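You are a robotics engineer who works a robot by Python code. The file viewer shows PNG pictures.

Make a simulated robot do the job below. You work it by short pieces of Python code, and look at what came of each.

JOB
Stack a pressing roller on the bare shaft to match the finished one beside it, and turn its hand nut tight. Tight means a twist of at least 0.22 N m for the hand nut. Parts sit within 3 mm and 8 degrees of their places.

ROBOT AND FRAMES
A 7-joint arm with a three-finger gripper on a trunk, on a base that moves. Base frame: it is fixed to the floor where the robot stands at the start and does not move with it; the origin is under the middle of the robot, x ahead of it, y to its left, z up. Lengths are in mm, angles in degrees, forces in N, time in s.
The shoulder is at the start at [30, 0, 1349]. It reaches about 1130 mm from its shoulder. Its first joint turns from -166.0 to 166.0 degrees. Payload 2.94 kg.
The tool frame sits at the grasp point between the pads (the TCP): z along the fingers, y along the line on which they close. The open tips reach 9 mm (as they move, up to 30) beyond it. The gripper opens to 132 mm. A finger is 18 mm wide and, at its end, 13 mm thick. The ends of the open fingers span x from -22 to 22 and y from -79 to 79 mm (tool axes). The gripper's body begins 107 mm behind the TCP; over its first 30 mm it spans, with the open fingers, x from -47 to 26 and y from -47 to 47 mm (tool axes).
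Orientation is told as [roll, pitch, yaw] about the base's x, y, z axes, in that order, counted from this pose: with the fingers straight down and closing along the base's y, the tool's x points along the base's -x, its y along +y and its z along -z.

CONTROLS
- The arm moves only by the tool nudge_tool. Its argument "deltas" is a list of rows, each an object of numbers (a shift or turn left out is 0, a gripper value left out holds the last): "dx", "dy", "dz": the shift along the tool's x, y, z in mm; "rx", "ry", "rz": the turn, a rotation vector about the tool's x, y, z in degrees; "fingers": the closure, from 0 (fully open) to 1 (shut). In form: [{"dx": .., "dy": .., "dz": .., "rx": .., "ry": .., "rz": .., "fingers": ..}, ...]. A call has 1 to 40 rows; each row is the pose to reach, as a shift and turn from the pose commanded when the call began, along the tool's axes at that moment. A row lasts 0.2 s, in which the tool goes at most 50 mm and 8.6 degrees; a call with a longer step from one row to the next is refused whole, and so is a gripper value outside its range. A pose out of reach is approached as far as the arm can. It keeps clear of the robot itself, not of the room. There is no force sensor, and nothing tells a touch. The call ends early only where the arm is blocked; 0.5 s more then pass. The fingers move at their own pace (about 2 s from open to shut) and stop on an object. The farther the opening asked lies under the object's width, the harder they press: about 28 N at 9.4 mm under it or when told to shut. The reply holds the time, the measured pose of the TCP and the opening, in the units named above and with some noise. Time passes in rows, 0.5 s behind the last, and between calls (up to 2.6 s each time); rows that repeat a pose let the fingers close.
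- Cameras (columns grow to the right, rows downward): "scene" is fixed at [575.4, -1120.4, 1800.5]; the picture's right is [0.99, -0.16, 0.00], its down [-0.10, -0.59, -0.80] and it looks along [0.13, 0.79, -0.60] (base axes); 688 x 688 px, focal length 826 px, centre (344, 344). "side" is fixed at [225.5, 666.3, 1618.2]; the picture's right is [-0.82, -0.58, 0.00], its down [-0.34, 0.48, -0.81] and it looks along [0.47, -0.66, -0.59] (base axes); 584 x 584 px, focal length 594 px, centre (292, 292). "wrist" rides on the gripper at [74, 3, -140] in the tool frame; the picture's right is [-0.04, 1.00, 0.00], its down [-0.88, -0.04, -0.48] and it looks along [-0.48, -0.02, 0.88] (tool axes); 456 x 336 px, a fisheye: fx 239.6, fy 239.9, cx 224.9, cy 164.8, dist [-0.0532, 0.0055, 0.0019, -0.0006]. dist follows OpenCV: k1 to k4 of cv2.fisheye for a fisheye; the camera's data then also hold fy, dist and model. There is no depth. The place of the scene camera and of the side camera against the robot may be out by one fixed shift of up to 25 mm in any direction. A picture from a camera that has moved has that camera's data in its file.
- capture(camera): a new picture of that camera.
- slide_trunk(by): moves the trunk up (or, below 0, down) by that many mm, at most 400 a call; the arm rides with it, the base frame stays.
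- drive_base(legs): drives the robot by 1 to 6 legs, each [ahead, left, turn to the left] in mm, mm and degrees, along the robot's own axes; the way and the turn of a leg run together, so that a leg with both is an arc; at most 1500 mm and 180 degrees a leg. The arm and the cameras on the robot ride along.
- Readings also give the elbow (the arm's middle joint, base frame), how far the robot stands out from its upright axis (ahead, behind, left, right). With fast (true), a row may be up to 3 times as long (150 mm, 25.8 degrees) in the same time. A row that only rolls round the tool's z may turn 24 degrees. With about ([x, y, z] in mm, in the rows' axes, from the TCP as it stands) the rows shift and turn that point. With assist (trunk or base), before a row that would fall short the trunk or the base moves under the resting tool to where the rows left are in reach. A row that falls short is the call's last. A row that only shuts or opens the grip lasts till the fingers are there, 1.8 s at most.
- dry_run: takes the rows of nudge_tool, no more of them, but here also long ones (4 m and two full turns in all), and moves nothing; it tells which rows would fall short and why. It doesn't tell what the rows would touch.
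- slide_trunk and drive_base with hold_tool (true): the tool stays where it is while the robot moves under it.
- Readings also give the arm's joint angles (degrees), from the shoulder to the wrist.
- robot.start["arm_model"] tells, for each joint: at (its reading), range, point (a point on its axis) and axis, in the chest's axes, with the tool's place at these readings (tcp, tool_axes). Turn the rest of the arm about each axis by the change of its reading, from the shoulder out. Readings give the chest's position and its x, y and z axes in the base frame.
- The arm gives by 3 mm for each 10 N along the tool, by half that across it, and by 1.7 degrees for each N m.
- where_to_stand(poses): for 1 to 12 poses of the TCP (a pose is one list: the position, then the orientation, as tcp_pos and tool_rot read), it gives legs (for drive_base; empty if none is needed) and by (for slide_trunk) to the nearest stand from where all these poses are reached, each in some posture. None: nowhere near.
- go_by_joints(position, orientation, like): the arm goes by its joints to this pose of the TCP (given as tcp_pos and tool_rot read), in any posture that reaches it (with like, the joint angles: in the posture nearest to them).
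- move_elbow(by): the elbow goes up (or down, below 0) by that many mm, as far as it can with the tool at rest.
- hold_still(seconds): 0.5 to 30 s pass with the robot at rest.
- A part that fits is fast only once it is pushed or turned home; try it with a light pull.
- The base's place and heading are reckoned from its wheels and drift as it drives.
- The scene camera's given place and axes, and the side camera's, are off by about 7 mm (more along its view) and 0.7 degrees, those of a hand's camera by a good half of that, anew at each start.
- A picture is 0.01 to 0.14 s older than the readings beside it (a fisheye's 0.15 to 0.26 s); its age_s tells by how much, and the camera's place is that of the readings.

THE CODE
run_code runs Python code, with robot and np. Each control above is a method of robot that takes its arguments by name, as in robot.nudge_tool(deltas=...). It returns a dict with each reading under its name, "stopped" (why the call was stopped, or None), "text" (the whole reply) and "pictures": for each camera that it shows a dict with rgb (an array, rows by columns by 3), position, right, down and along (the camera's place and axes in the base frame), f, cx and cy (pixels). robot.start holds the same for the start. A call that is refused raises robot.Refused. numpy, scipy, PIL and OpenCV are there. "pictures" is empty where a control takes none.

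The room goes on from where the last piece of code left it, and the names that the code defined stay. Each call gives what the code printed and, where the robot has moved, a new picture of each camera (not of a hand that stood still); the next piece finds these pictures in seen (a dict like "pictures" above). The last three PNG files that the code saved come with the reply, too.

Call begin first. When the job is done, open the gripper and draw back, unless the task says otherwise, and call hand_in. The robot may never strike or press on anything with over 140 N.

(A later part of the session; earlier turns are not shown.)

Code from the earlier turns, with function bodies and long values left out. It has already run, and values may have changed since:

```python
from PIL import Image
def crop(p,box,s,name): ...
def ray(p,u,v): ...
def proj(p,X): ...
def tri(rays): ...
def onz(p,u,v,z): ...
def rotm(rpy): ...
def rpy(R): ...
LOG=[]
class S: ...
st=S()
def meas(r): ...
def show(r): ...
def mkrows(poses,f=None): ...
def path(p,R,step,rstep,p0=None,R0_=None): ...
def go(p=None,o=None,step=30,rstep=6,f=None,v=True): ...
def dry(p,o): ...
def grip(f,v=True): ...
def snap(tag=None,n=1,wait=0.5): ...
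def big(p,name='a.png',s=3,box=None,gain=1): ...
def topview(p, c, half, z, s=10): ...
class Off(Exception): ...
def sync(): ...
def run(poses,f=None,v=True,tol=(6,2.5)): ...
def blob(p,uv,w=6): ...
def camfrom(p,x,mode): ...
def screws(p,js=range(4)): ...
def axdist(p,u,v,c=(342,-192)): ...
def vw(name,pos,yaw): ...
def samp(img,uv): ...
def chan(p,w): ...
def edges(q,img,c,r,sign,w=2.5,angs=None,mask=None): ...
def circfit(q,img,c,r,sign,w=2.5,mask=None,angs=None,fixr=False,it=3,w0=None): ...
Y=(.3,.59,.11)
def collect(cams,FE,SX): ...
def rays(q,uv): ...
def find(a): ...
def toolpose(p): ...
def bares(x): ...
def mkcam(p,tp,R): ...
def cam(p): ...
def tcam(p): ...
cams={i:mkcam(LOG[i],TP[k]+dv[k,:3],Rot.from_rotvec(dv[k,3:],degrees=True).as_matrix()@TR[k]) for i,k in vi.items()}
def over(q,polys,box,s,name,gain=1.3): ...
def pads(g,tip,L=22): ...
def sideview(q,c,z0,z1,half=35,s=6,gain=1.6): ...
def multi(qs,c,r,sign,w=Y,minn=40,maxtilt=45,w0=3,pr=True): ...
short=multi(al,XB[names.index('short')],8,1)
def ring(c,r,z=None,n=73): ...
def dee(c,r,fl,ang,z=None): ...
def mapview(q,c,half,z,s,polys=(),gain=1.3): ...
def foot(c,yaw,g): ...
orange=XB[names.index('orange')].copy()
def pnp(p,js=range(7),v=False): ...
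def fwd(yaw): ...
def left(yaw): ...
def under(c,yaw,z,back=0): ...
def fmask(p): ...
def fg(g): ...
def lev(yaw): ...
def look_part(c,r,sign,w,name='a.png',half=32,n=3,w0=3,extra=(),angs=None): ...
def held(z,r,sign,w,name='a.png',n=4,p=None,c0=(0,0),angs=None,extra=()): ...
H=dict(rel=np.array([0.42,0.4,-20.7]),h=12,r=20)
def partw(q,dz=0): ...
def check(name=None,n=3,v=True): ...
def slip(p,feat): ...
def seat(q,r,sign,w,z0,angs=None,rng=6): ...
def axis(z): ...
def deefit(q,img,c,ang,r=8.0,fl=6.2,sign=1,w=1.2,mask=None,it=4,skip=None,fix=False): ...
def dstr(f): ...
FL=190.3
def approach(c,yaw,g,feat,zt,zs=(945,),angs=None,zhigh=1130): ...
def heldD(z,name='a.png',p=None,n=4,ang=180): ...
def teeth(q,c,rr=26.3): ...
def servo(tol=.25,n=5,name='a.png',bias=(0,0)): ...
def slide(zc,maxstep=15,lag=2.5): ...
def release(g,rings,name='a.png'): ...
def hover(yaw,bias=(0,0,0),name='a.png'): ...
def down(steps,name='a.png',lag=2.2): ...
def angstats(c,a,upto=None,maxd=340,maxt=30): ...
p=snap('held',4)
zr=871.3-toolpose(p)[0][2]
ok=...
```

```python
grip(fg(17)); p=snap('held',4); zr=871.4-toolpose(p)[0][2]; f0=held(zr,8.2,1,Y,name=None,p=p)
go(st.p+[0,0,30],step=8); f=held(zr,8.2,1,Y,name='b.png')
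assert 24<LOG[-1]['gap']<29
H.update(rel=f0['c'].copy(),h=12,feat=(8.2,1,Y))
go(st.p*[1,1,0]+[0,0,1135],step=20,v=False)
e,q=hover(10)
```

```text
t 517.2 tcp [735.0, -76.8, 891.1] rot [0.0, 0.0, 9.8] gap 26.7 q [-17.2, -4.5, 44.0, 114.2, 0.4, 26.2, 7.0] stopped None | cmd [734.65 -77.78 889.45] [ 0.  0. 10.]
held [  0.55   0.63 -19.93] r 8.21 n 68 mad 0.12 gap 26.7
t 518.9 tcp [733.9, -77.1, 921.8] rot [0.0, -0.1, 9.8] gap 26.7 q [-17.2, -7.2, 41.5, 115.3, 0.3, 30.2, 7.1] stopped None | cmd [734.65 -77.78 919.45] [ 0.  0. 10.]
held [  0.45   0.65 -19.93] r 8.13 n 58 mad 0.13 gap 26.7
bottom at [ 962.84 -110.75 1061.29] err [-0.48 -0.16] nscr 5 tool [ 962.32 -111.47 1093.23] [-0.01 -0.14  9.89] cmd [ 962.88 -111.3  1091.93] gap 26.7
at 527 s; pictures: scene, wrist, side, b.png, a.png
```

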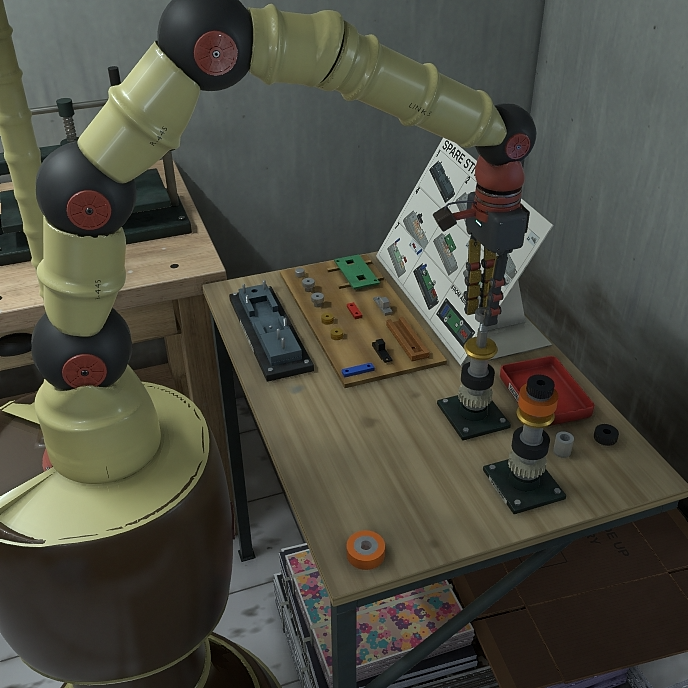

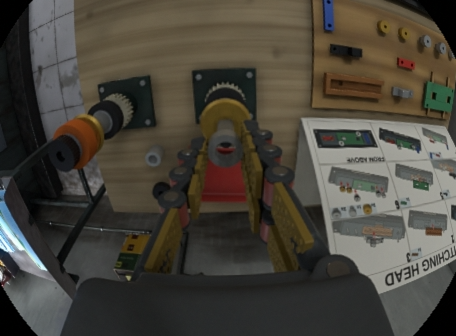

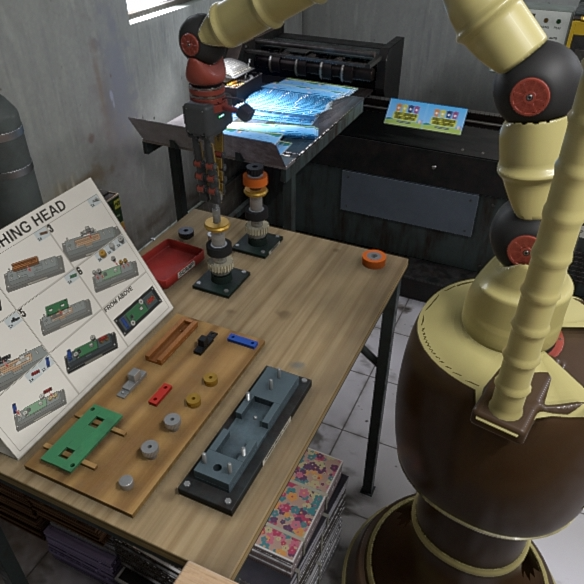

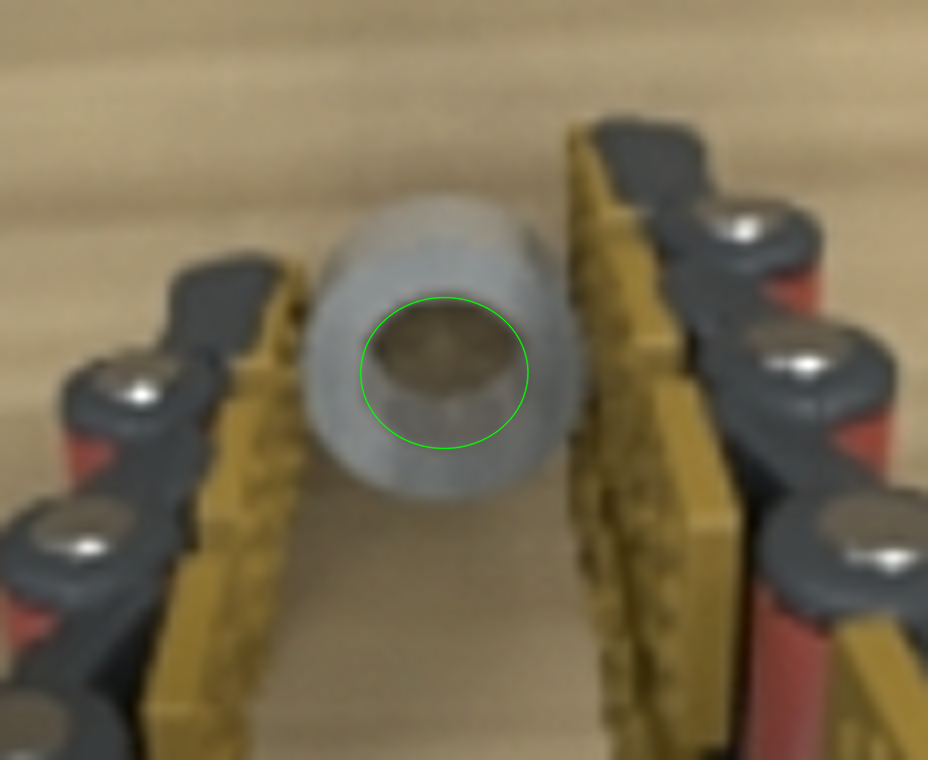

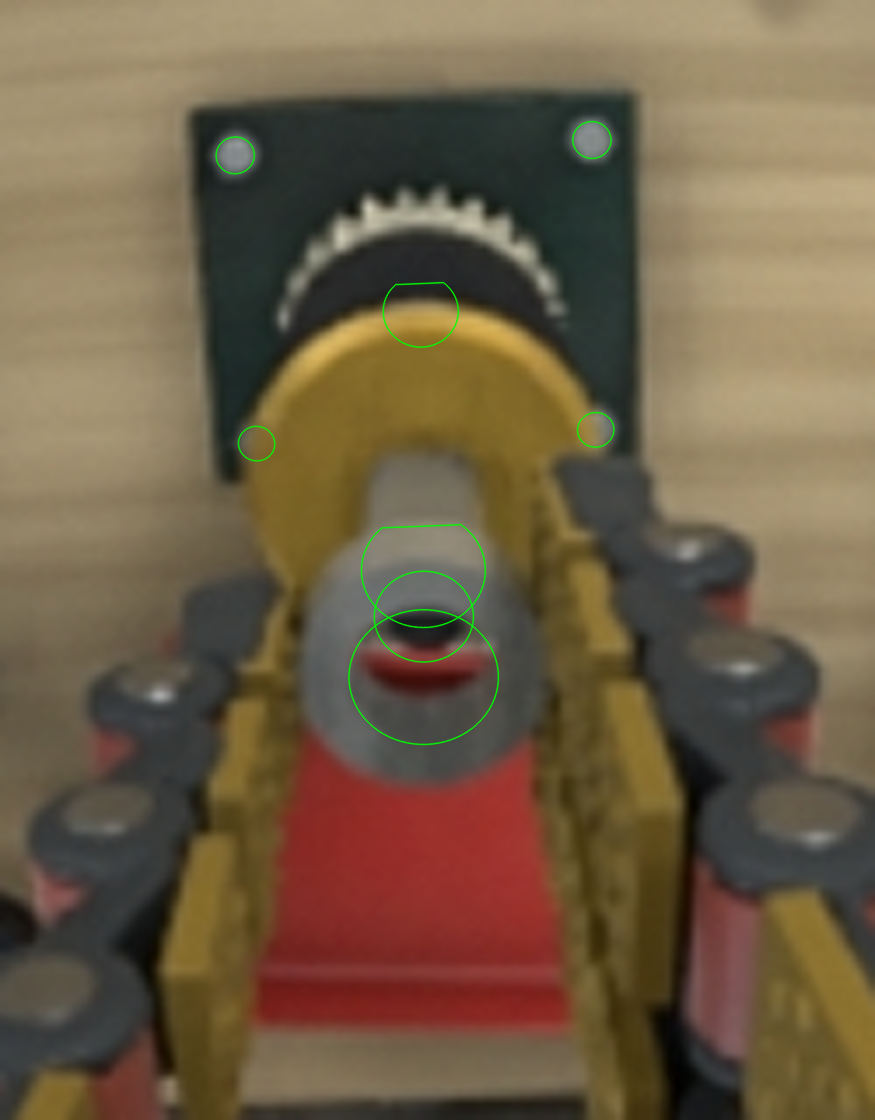

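```python
ok=down([5,5,5,3,2.5,2.5,3,4,5])
if ok and slide(1041.5,8):
    q=release(46,[(14,1022.7),(14,1010.5)],'b.png')
    go(st.p*[1,1,0]+[0,0,1135],step=15)
    approach(orange,-3,70,(17,-1,(-1,0,1)),892.5,(955,920),zhigh=1135)
    heldD(H['zrel'],None,LOG[-1],ang=168)
```

```text
bottom z 1057.0 err [-0.22 -0.02] lag 0.5 slip [ 0.11 -0.05] r 8.20 rot [ 0.03 -0.14  9.83] gap 26.7 n 5
bottom z 1052.6 err [-0.1  -0.01] lag 1.1 slip [ 0.04 -0.08] r 8.21 rot [ 0.06 -0.15  9.89] gap 26.7 n 5
bottom z 1047.1 err [-0.42 -0.22] lag 0.6 slip [-0.17 -0.03] r 7.96 rot [ 0.01 -0.18  9.83] gap 26.7 n 5
bottom z 1044.0 err [-0.78  0.38] lag 0.5 slip [-0.15 -0.07] r 8.22 rot [ 0.05 -0.17  9.84] gap 26.7 n 5
bottom z 1041.8 err [-0.86 -0.02] lag 0.8 slip [-0.02  0.1 ] r 8.26 rot [ 0.04 -0.17  9.82] gap 26.7 n 5
bottom z 1039.0 err [-1.1  -0.28] lag 0.5 slip [-0.27  0.11] r 8.22 rot [ 0.01 -0.15  9.87] gap 26.7 n 5
bottom z 1036.0 err [ 0.12 -0.23] lag 0.5 slip [-1.09  0.16] r 7.63 rot [ 0.17 -0.22  9.85] gap 26.7 n 5
bottom z 1033.4 err [ 0.1  -0.11] lag 1.9 slip [-0.93  0.19] r 7.73 rot [ 0.16 -0.33  9.85] gap 26.7 n 5
bottom z 1027.3 err [ 0.12 -0.1 ] lag 0.8 slip [-0.24 -0.18] r 8.17 rot [ 0.06 -0.12  9.9 ] gap 26.7 n 5
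bottom z 1019.2 err [0.02 0.15] lag -0.4 gap 26.7
bottom z 1012.6 err [-0.07  0.3 ] lag 0.5 gap 26.7
t 548.4 tcp [961.4, -111.7, 1137.8] rot [0.1, -0.1, 9.9] gap 45.9 q [-7.6, 10.8, 20.4, 81.8, 0.1, 66.6, -2.4] stopped None | cmd [ 962.88 -111.3  1135.  ] [ 0.  0. 10.]
part [ 728.74 -369.12  879.68] r 16.97 n 72 mad 0.13 tool [ 728.08 -367.01  955.47] [ 0.04 -0.11 -2.82] rel fwd/left/up [  0.77  -2.08 -75.79] gap 70.1
part [ 728.15 -368.26  879.68] r 16.94 n 72 mad 0.06 tool [ 727.87 -368.3   920.66] [ 0.05 -0.18 -2.82] rel fwd/left/up [  0.28   0.05 -40.99] gap 70.1
part [ 728.65 -368.32  879.68] r 17.04 n 72 mad 0.06 tool [ 728.16 -368.05  893.01] [ 0.02 -0.18 -2.83] rel fwd/left/up [  0.5   -0.24 -13.34] gap 70.1
t 559.0 tcp [728.2, -368.5, 893.3] rot [0.0, -0.1, -2.8] gap 70.1 q [26.8, -2.2, 42.8, 111.9, 0.5, 27.2, -24.3] stopped None | cmd [ 729.51 -369.95  891.84] [ 0.  0. -3.]
heldD c [  0.55  -0.22 -13.34] r 8.19 fl 6.32 ang 168.8 mad 0.09 n 66 gap 70.1
at 559 s; pictures: scene, wrist, side, b.png, a.png
```

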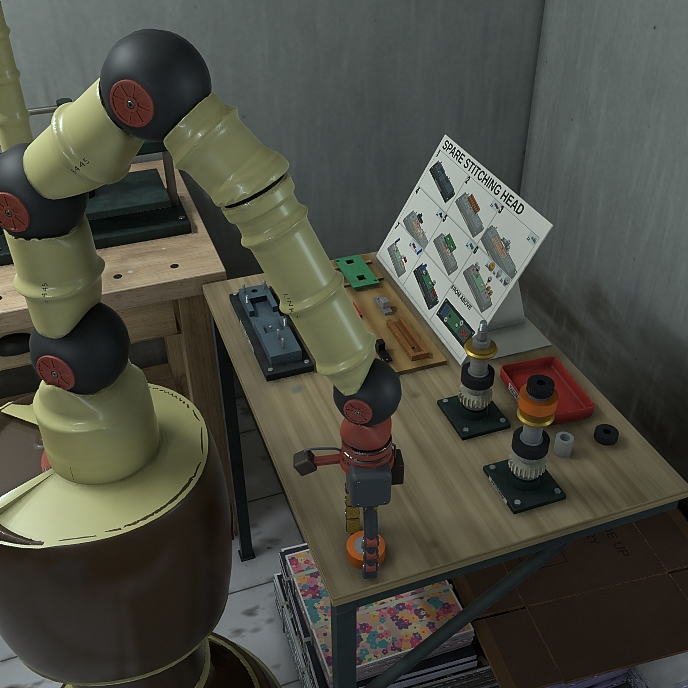

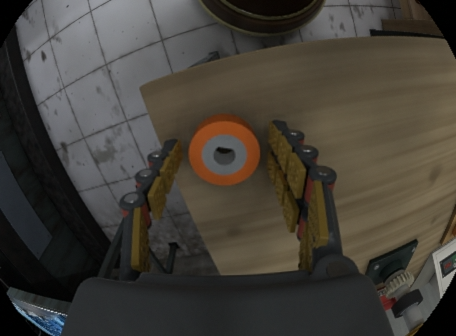

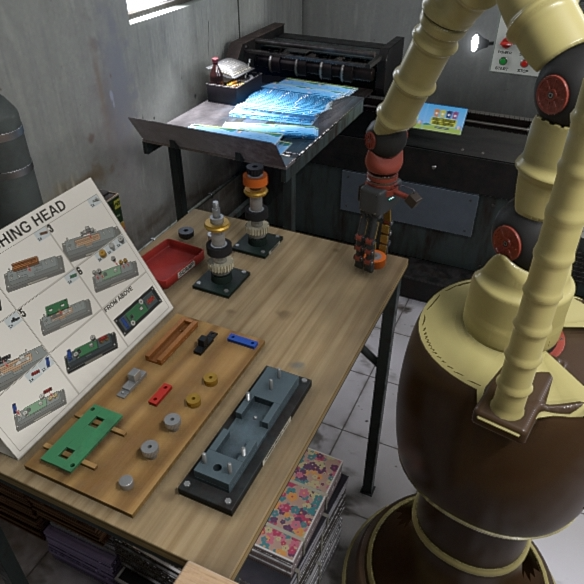

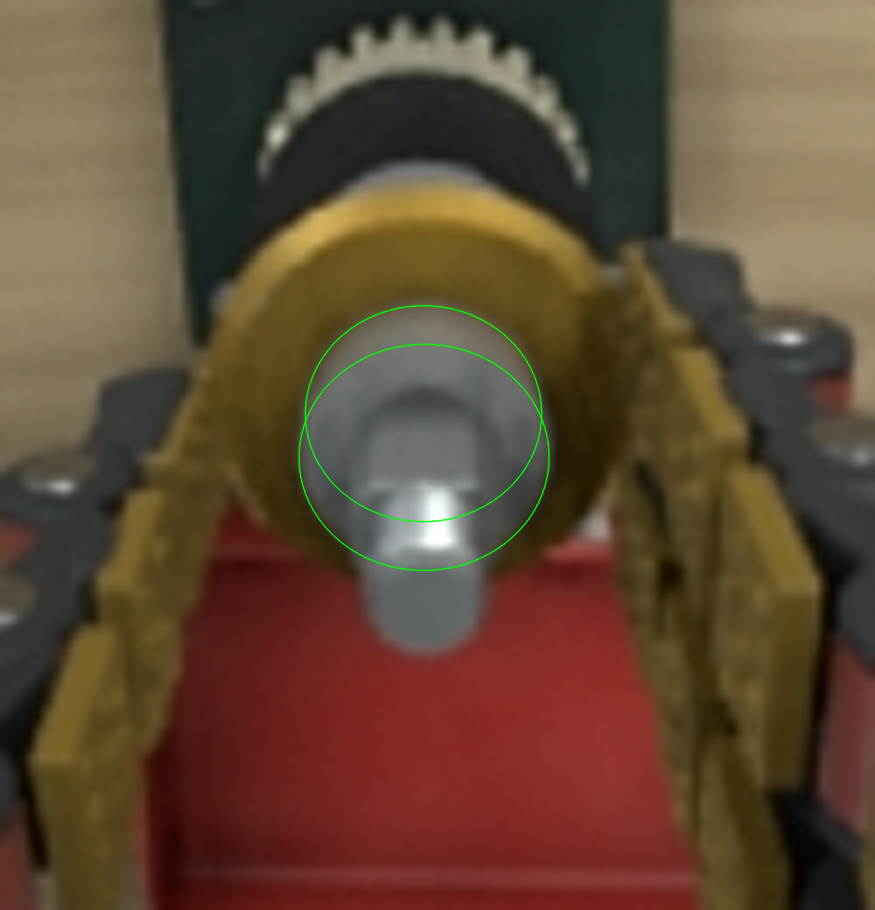

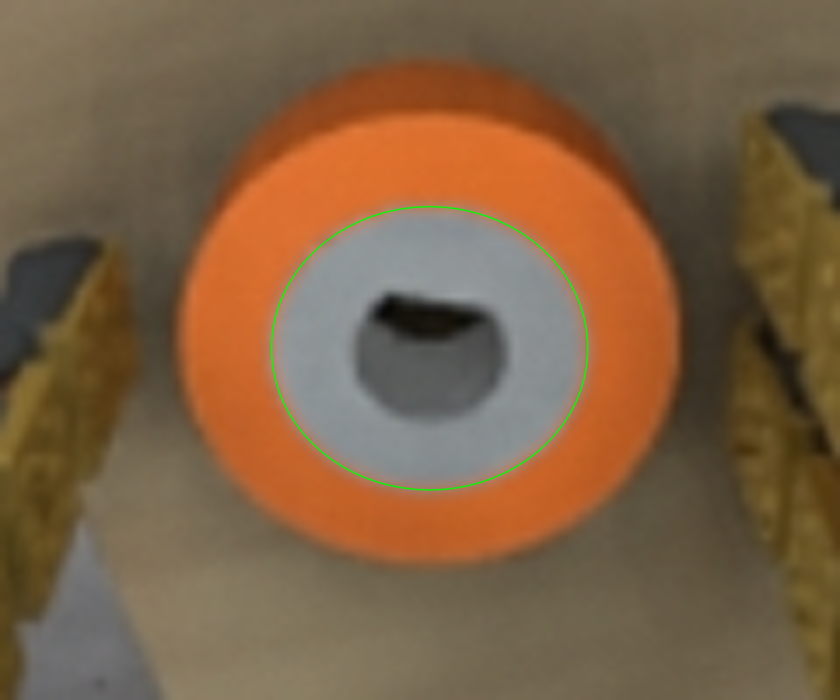

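```python
OW=(-1,0,1)
grip(fg(43)); p=snap('held',4); zr=879.7-toolpose(p)[0][2]; f0=held(zr,17,-1,OW,name=None,p=p); d0=heldD(zr,None,p,ang=168)
go(st.p+[0,0,30],step=8); f=held(zr,17,-1,OW,name=None); d1=heldD(zr,'b.png',LOG[-1],ang=168)
assert 50<LOG[-1]['gap']<56
H.update(rel=f['c'].copy(),h=20,feat=(17,-1,OW))
yaw=FL-(d0['ang']+d1['ang'])/2+.1; print(yaw); assert 18<yaw<25
go(st.p*[1,1,0]+[0,0,1140],step=20,v=False); go([850,-150,1140],[0,0,yaw],step=25,v=False)
e,q=hover(yaw,fwd(FL)*.5)
```

```text
t 560.8 tcp [729.4, -369.1, 892.9] rot [0.0, -0.1, -2.8] gap 52.5 q [26.7, -2.1, 42.7, 111.8, 0.4, 27.4, -24.2] stopped None | cmd [ 729.51 -369.95  891.84] [ 0.  0. -3.]
held [  0.17   0.15 -13.06] r 16.99 n 72 mad 0.06 gap 52.5
heldD c [  0.29   0.16 -13.06] r 8.21 fl 6.28 ang 169.2 mad 0.06 n 66 gap 52.5
t 562.5 tcp [728.1, -370.6, 922.5] rot [0.0, -0.1, -2.8] gap 52.5 q [26.8, -4.7, 40.5, 112.8, 0.4, 31.2, -24.3] stopped None | cmd [ 729.51 -369.95  921.84] [ 0.  0. -3.]
held [  0.19   0.15 -13.06] r 17.01 n 72 mad 0.05 gap 52.5
heldD c [  0.24   0.18 -13.06] r 8.24 fl 6.36 ang 168.8 mad 0.08 n 66 gap 52.5
21.40545225409216
bottom at [ 962.53 -110.39 1061.54] err [-0.78  0.19] nscr 6 tool [ 962.27 -110.71 1094.6 ] [ 0.08 -0.29 21.25] cmd [ 962.7  -110.89 1093.06] gap 52.5
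at 573 s; pictures: scene, wrist, side, b.png, a.png
```

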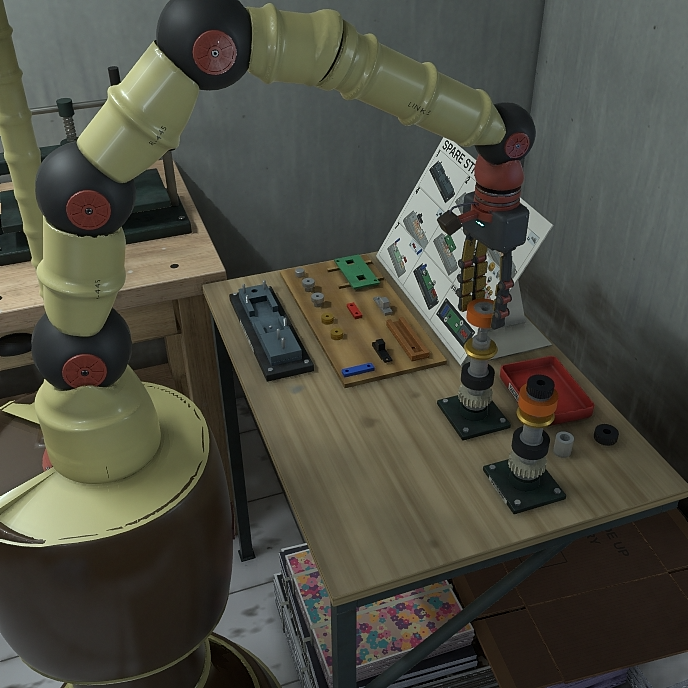

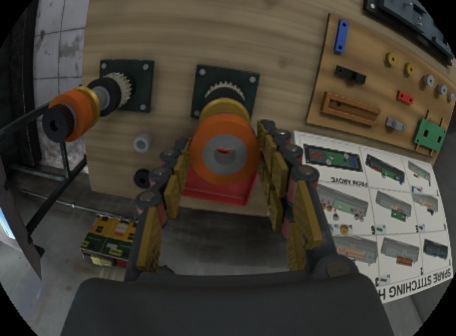

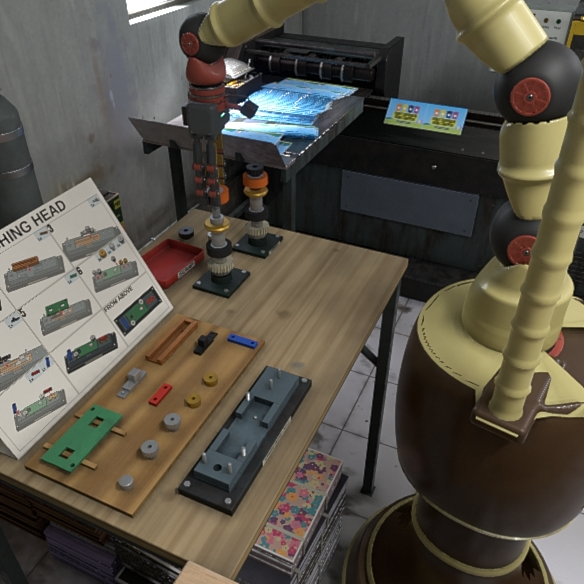

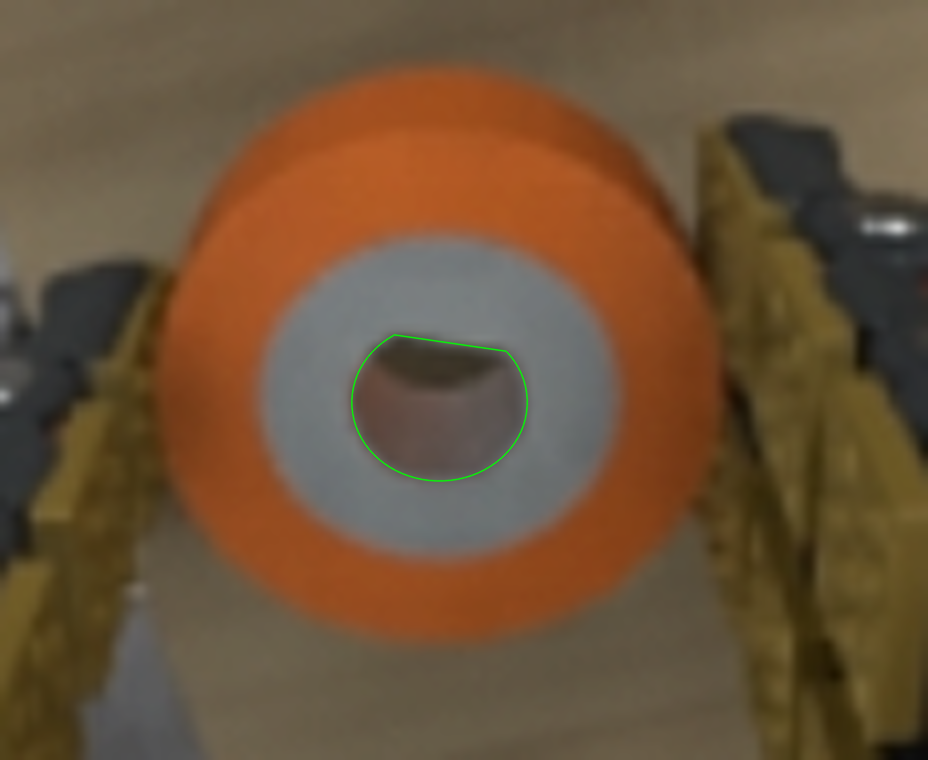

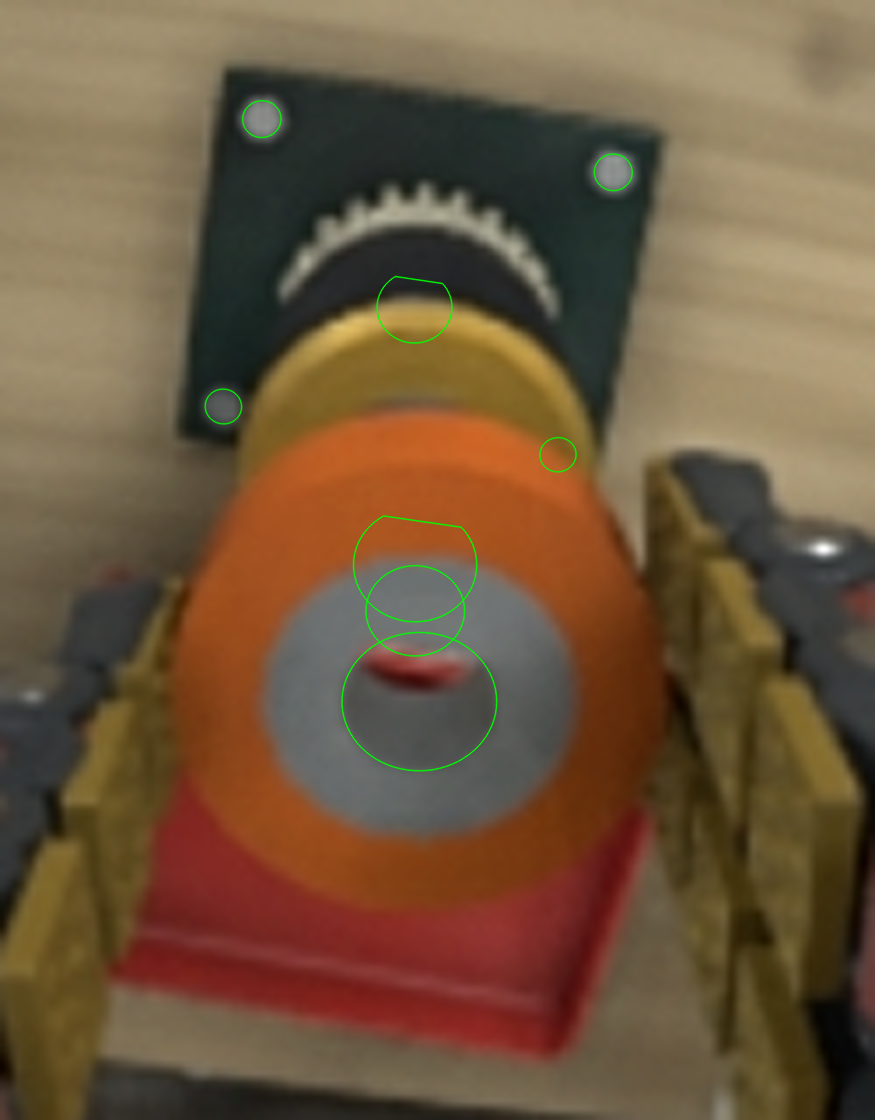

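```python
ok=down([4,4,4,3])
if ok:
    go(st.p-fwd(FL)*.5,v=False); ok=down([2.5,2.5,2.5,2.5,3,4,4,2.5])
if ok:
    q=release(70,[(17,1042.7),(27,1042.7)],'b.png'); seat(q,17,-1,OW,1042.7,angs=np.arange(60,340,4))
    go(st.p*[1,1,0]+[0,0,1135],step=15)
```

```text
bottom z 1058.4 err [-0.85 -0.39] lag 0.8 slip [-0.07  0.07] r 16.93 rot [ 0.09 -0.29 21.26] gap 52.5 n 6
bottom z 1054.9 err [-0.99 -0.81] lag 1.3 slip [-0.05  0.07] r 16.92 rot [ 0.1  -0.33 21.22] gap 52.5 n 6
bottom z 1050.2 err [-1.17  0.21] lag 0.6 slip [-0.04  0.04] r 16.95 rot [ 0.09 -0.32 21.23] gap 52.5 n 6
bottom z 1047.2 err [-1.02 -0.42] lag 0.6 slip [-0.03  0.03] r 16.96 rot [ 0.11 -0.26 21.24] gap 52.5 n 6
bottom z 1045.0 err [-0.16 -0.77] lag -0.0 slip [-0.06  0.05] r 16.94 rot [ 0.09 -0.32 21.24] gap 52.5 n 6
bottom z 1042.6 err [-0.25  0.29] lag 0.1 slip [-0.05  0.06] r 16.95 rot [ 0.08 -0.24 21.21] gap 52.5 n 6
bottom z 1040.1 err [-0.14 -0.17] lag 0.1 slip [-0.05  0.03] r 16.95 rot [ 0.14 -0.3  21.19] gap 52.5 n 6
bottom z 1037.0 err [-0.02  0.23] lag -0.5 slip [-0.05  0.08] r 16.97 rot [ 0.1  -0.28 21.18] gap 52.5 n 6
bottom z 1035.2 err [0.08 0.32] lag 0.7 slip [-0.07  0.05] r 16.95 rot [ 0.14 -0.25 21.22] gap 52.5 n 6
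bottom z 1030.6 err [ 0.02 -0.36] lag 0.1 slip [-0.07  0.06] r 16.96 rot [ 0.14 -0.25 21.2 ] gap 52.5 n 6
bottom z 1027.0 err [0.16 0.01] lag 0.5 slip [-0.08  0.07] r 16.94 rot [ 0.14 -0.3  21.21] gap 52.5 n 6
bottom z 1023.6 err [-0.07 -0.28] lag -0.4 slip [-0.06  0.1 ] r 16.96 rot [ 0.14 -0.24 21.31] gap 52.5 n 6
top z 1042.1 side off [-0.01  0.04] n 70 mad 0.09
t 595.9 tcp [963.2, -111.4, 1136.1] rot [0.2, -0.2, 21.3] gap 70.1 q [-7.6, 10.9, 20.4, 81.8, 0.2, 66.4, -13.7] stopped None | cmd [ 963.19 -110.8  1135.  ] [ 0.    0.   21.41]
at 596 s; pictures: scene, wrist, side, a.png, b.png
```

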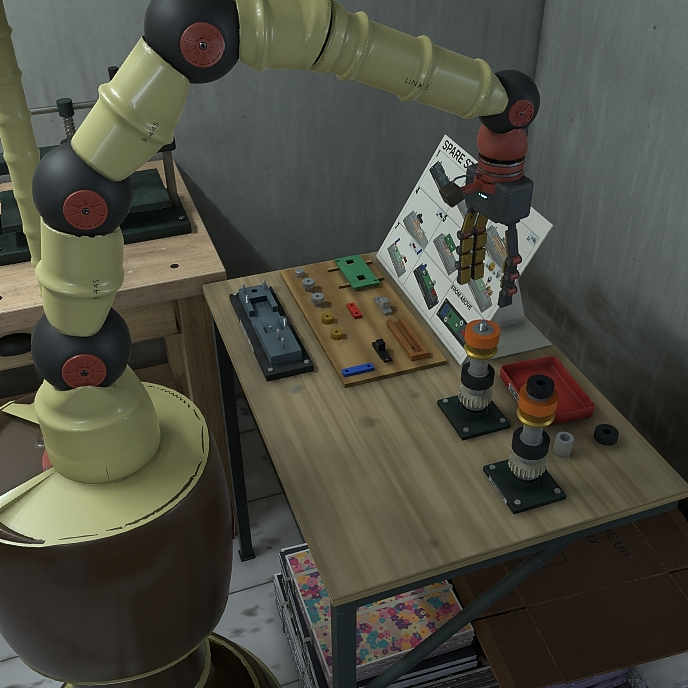

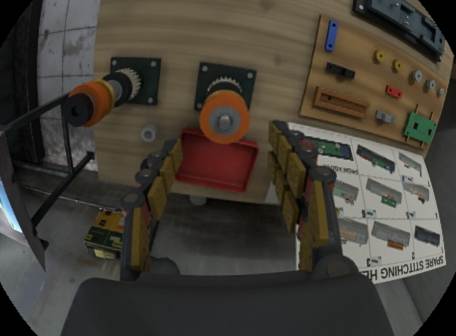

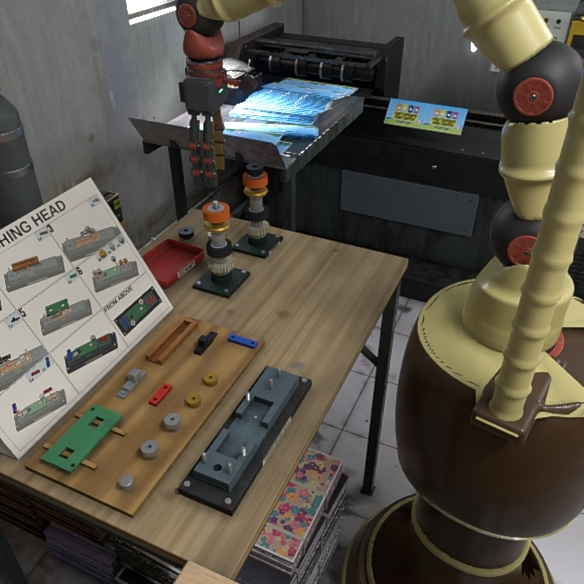

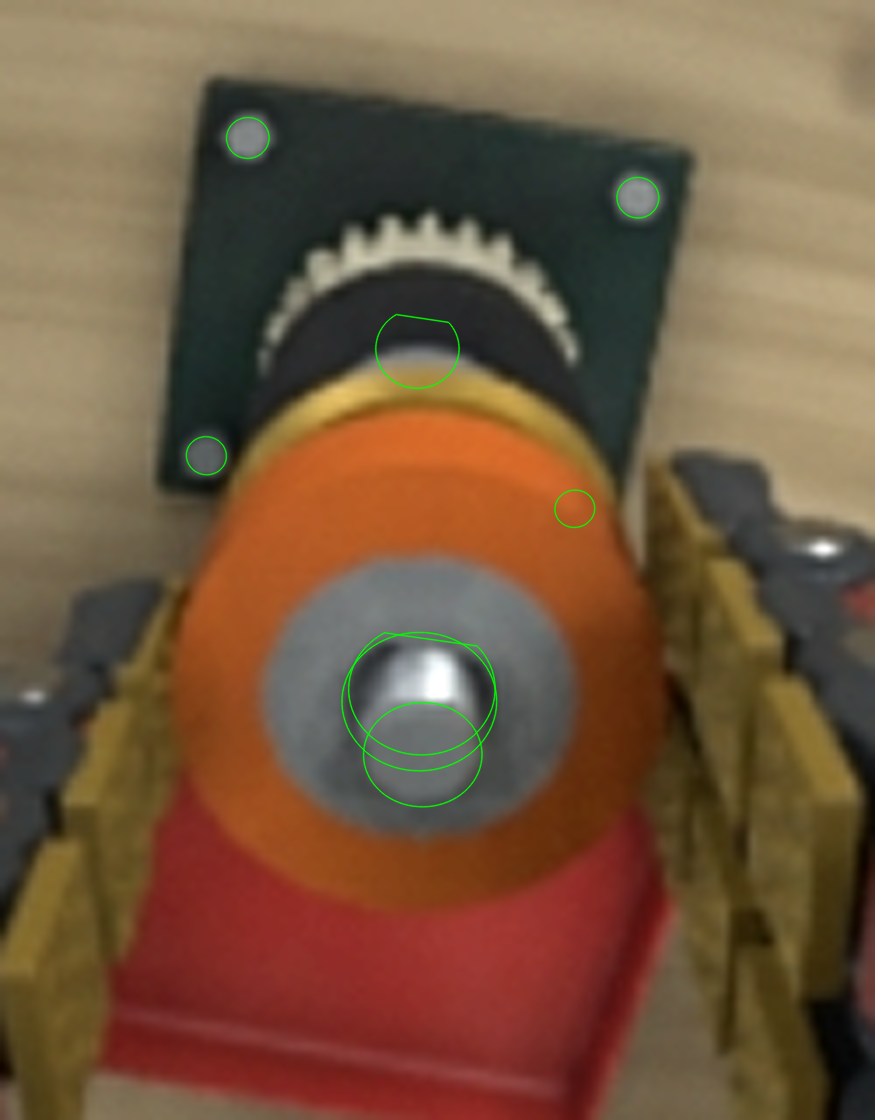

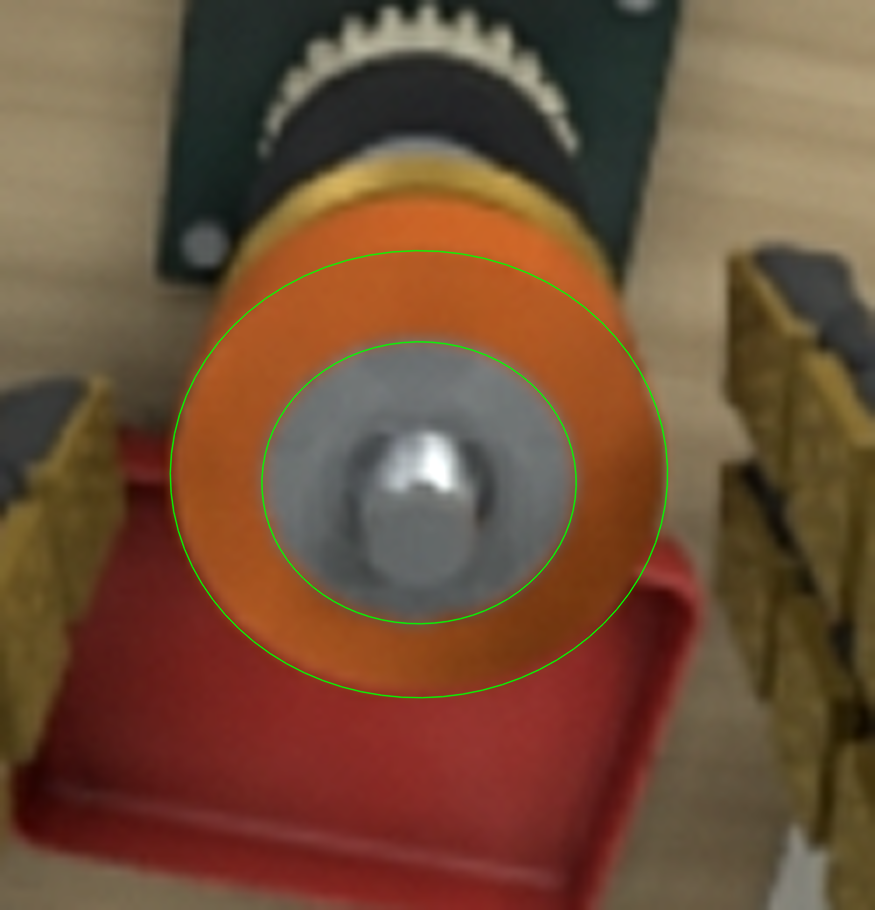

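```python
nut=tri([ray(cams[13],458/3-.33+0,514/3-.33+1.0),ray(cams[10],619/3-.33,231/3-.33)]); print(nut)
nut=np.array([nut[0][0],nut[0][1],879.8])
go([1060,-170,1140],[0,0,10],f=fg(56),v=False); go([1150,-200,1140],[0,0,10],v=False)
dry([nut[0],nut[1],893],[0,0,10])
go([1155,-203,1000],step=20); p=snap('nut',4); q=pnp(p,v=True); big(p,'b.png',gain=1.4)
Image.fromarray(np.hstack([mapview(q,nut,90,879.8,4,foot(nut,10,54)+[ring(nut,19)],1.8),mapview(q,nut,90,879.8,4,foot(nut,100,54),1.8)])).save('a.png')
```

```text
(array([1157.67, -204.45,  878.12]), [0.7, 0.7])
every row is in reach
t 601.8 tcp [1153.9, -202.0, 1002.8] rot [0.1, -0.2, 9.9] gap 56.0 q [1.0, 45.3, 14.1, 50.6, 0.2, 69.3, -11.1] stopped None | cmd [1155. -203. 1000.] [ 0.  0. 10.]
pnp 1 [ 0.59 -0.81 -0.57 -0.04 -0.04  0.01] rms 0.04013632583948581
at 602 s; pictures: scene, wrist, side, b.png, a.png
```

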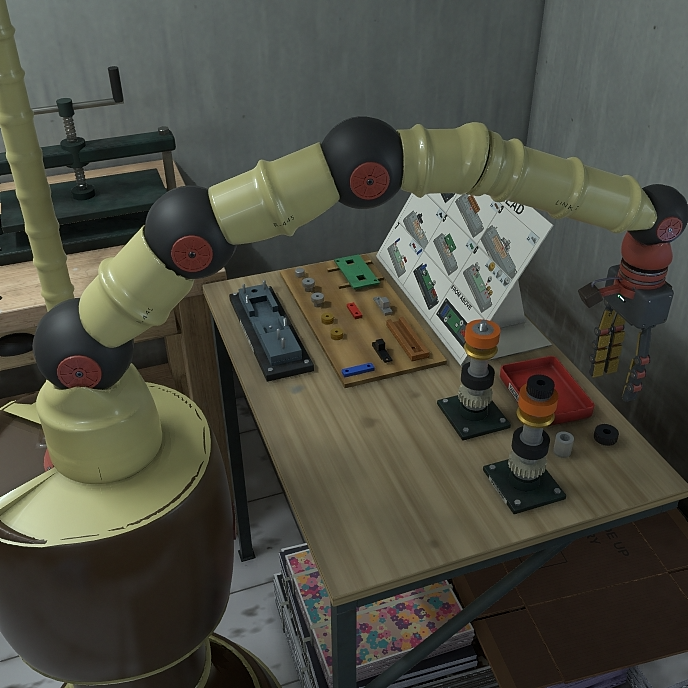

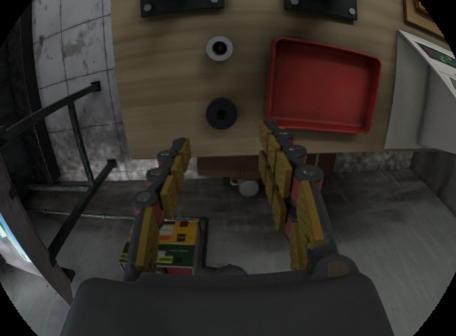

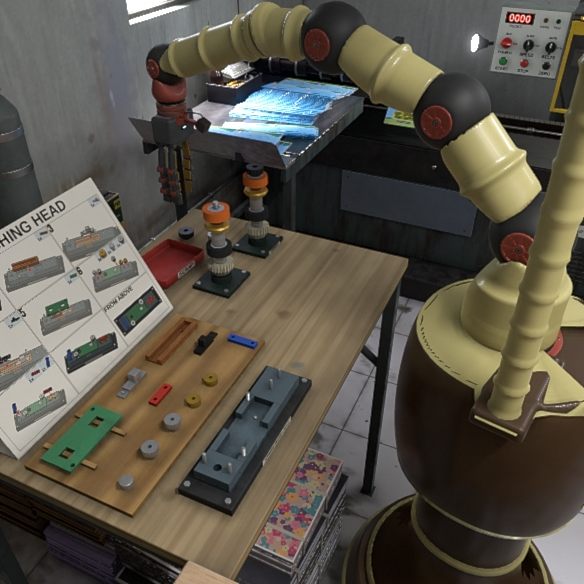

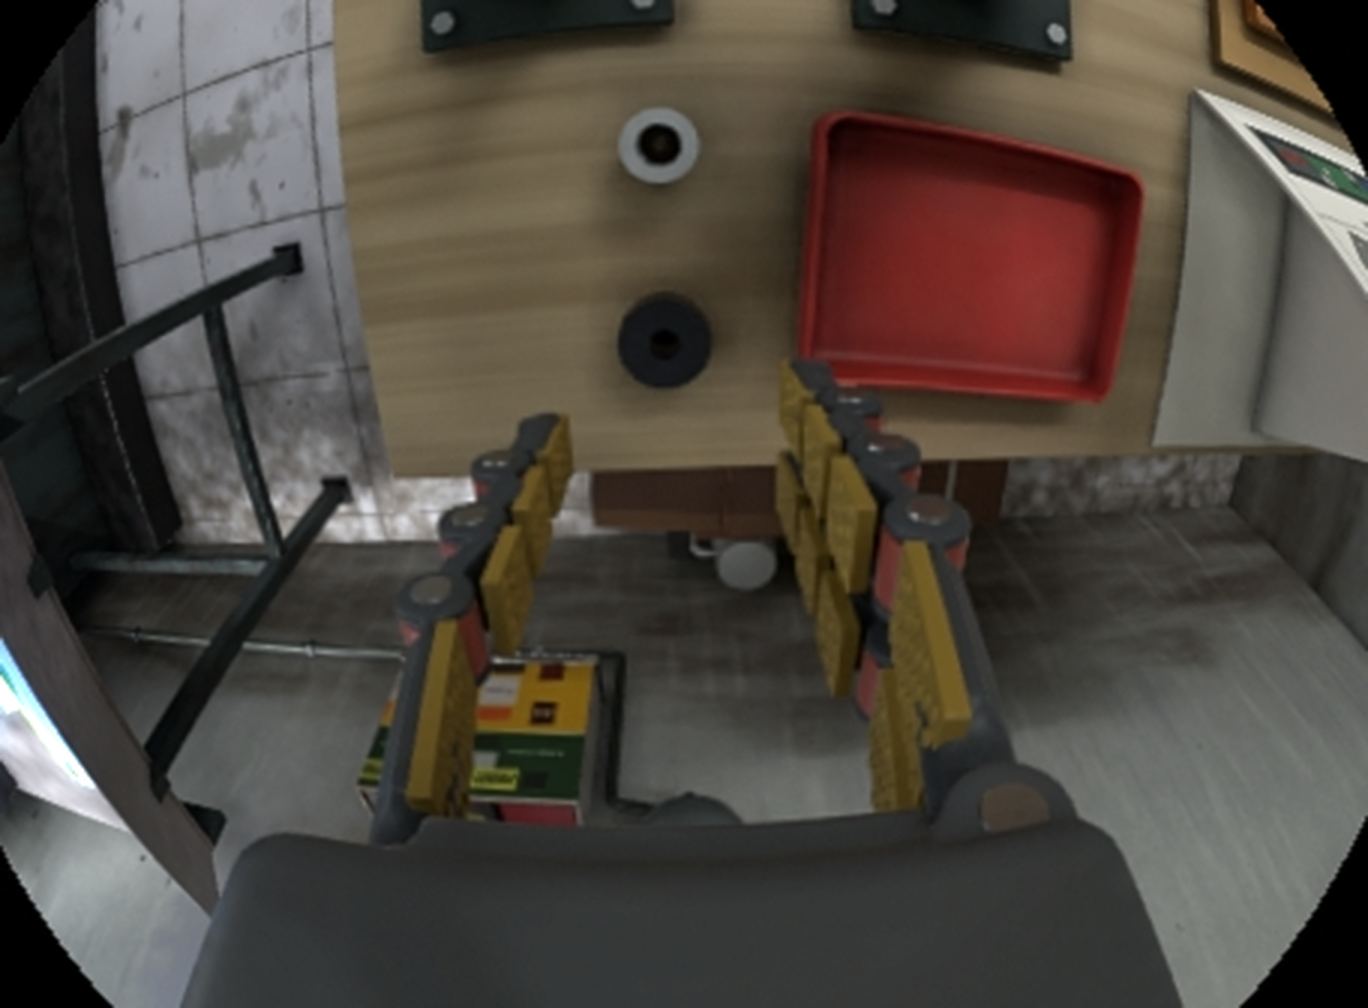

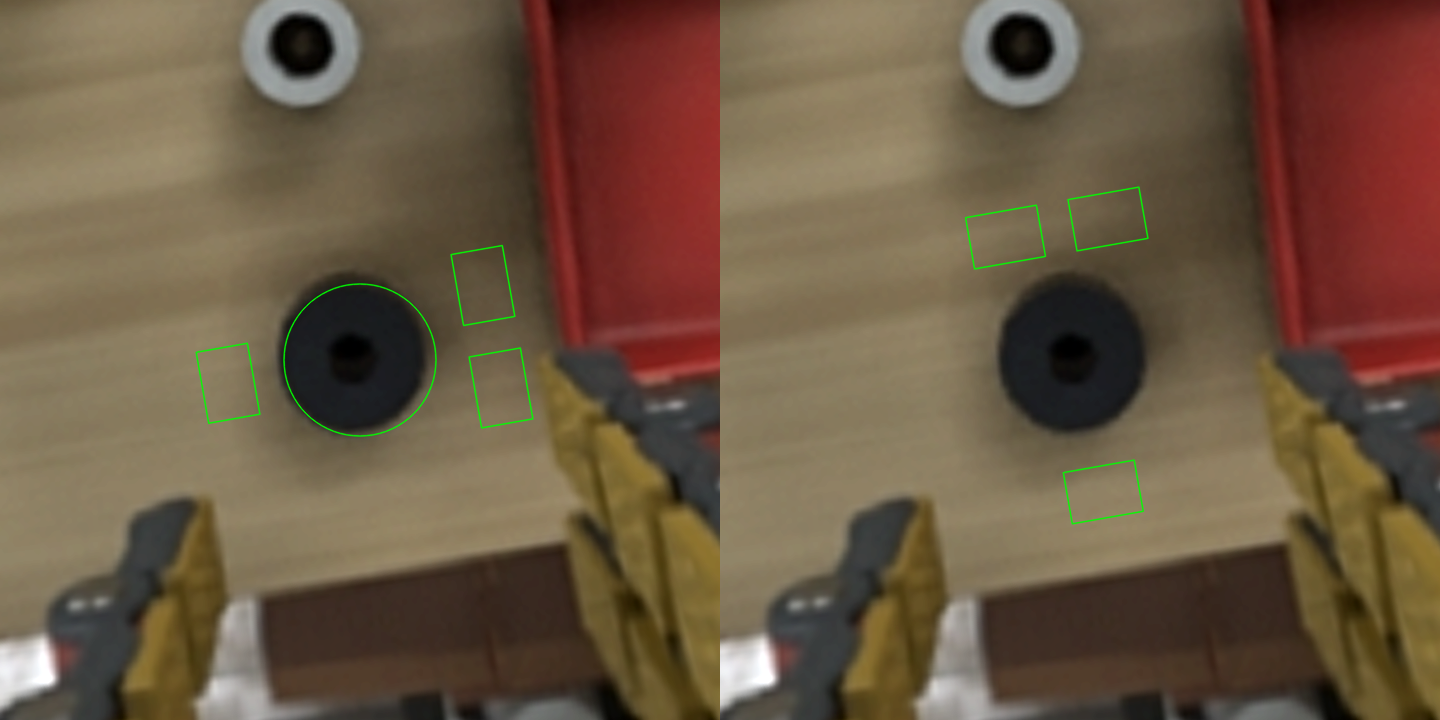

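```python
nut=np.array([1157.3,-206.3,879.8])
approach(nut,10,52,(18.5,1,Y),894,(950,920),angs=np.arange(-85,106,3),zhigh=1000)
p=LOG[-1]; q=tcam(p); print(circfit(q,chan(p,Y),[0,0,H['zrel']],6,1,w=1.5,w0=2.5)['c'],circfit(q,chan(p,Y),[0,0,H['zrel']],6,1,w=1.5,w0=2.5)['r']); big(p,'b.png',8,(170,105,286,200),gain=3)
```

```text
part [1158.36 -205.78  879.8 ] r 18.47 n 64 mad 0.10 tool [1158.43 -205.91  952.63] [ 0.01 -0.05  9.99] rel fwd/left/up [ -0.05   0.14 -72.83] gap 52.0
part [1157.6  -205.93  879.8 ] r 18.68 n 64 mad 0.14 tool [1157.08 -206.06  922.93] [ 0.   -0.13  9.97] rel fwd/left/up [  0.54   0.05 -43.13] gap 52.0
part [1157.61 -206.11  879.8 ] r 18.38 n 60 mad 0.15 tool [1157.4  -205.81  893.44] [-0.03 -0.14  9.95] rel fwd/left/up [  0.16  -0.33 -13.64] gap 52.0
t 608.6 tcp [1157.4, -206.3, 894.0] rot [0.1, 0.0, 9.9] gap 52.0 q [1.2, 50.7, 17.5, 50.4, 0.0, 60.8, -11.2] stopped None | cmd [1157.66 -206.09  891.07] [ 0.  0. 10.]
[ -0.04  -0.21 -13.64] 6.241497425226791
at 609 s; pictures: scene, wrist, side, a.png, b.png
```

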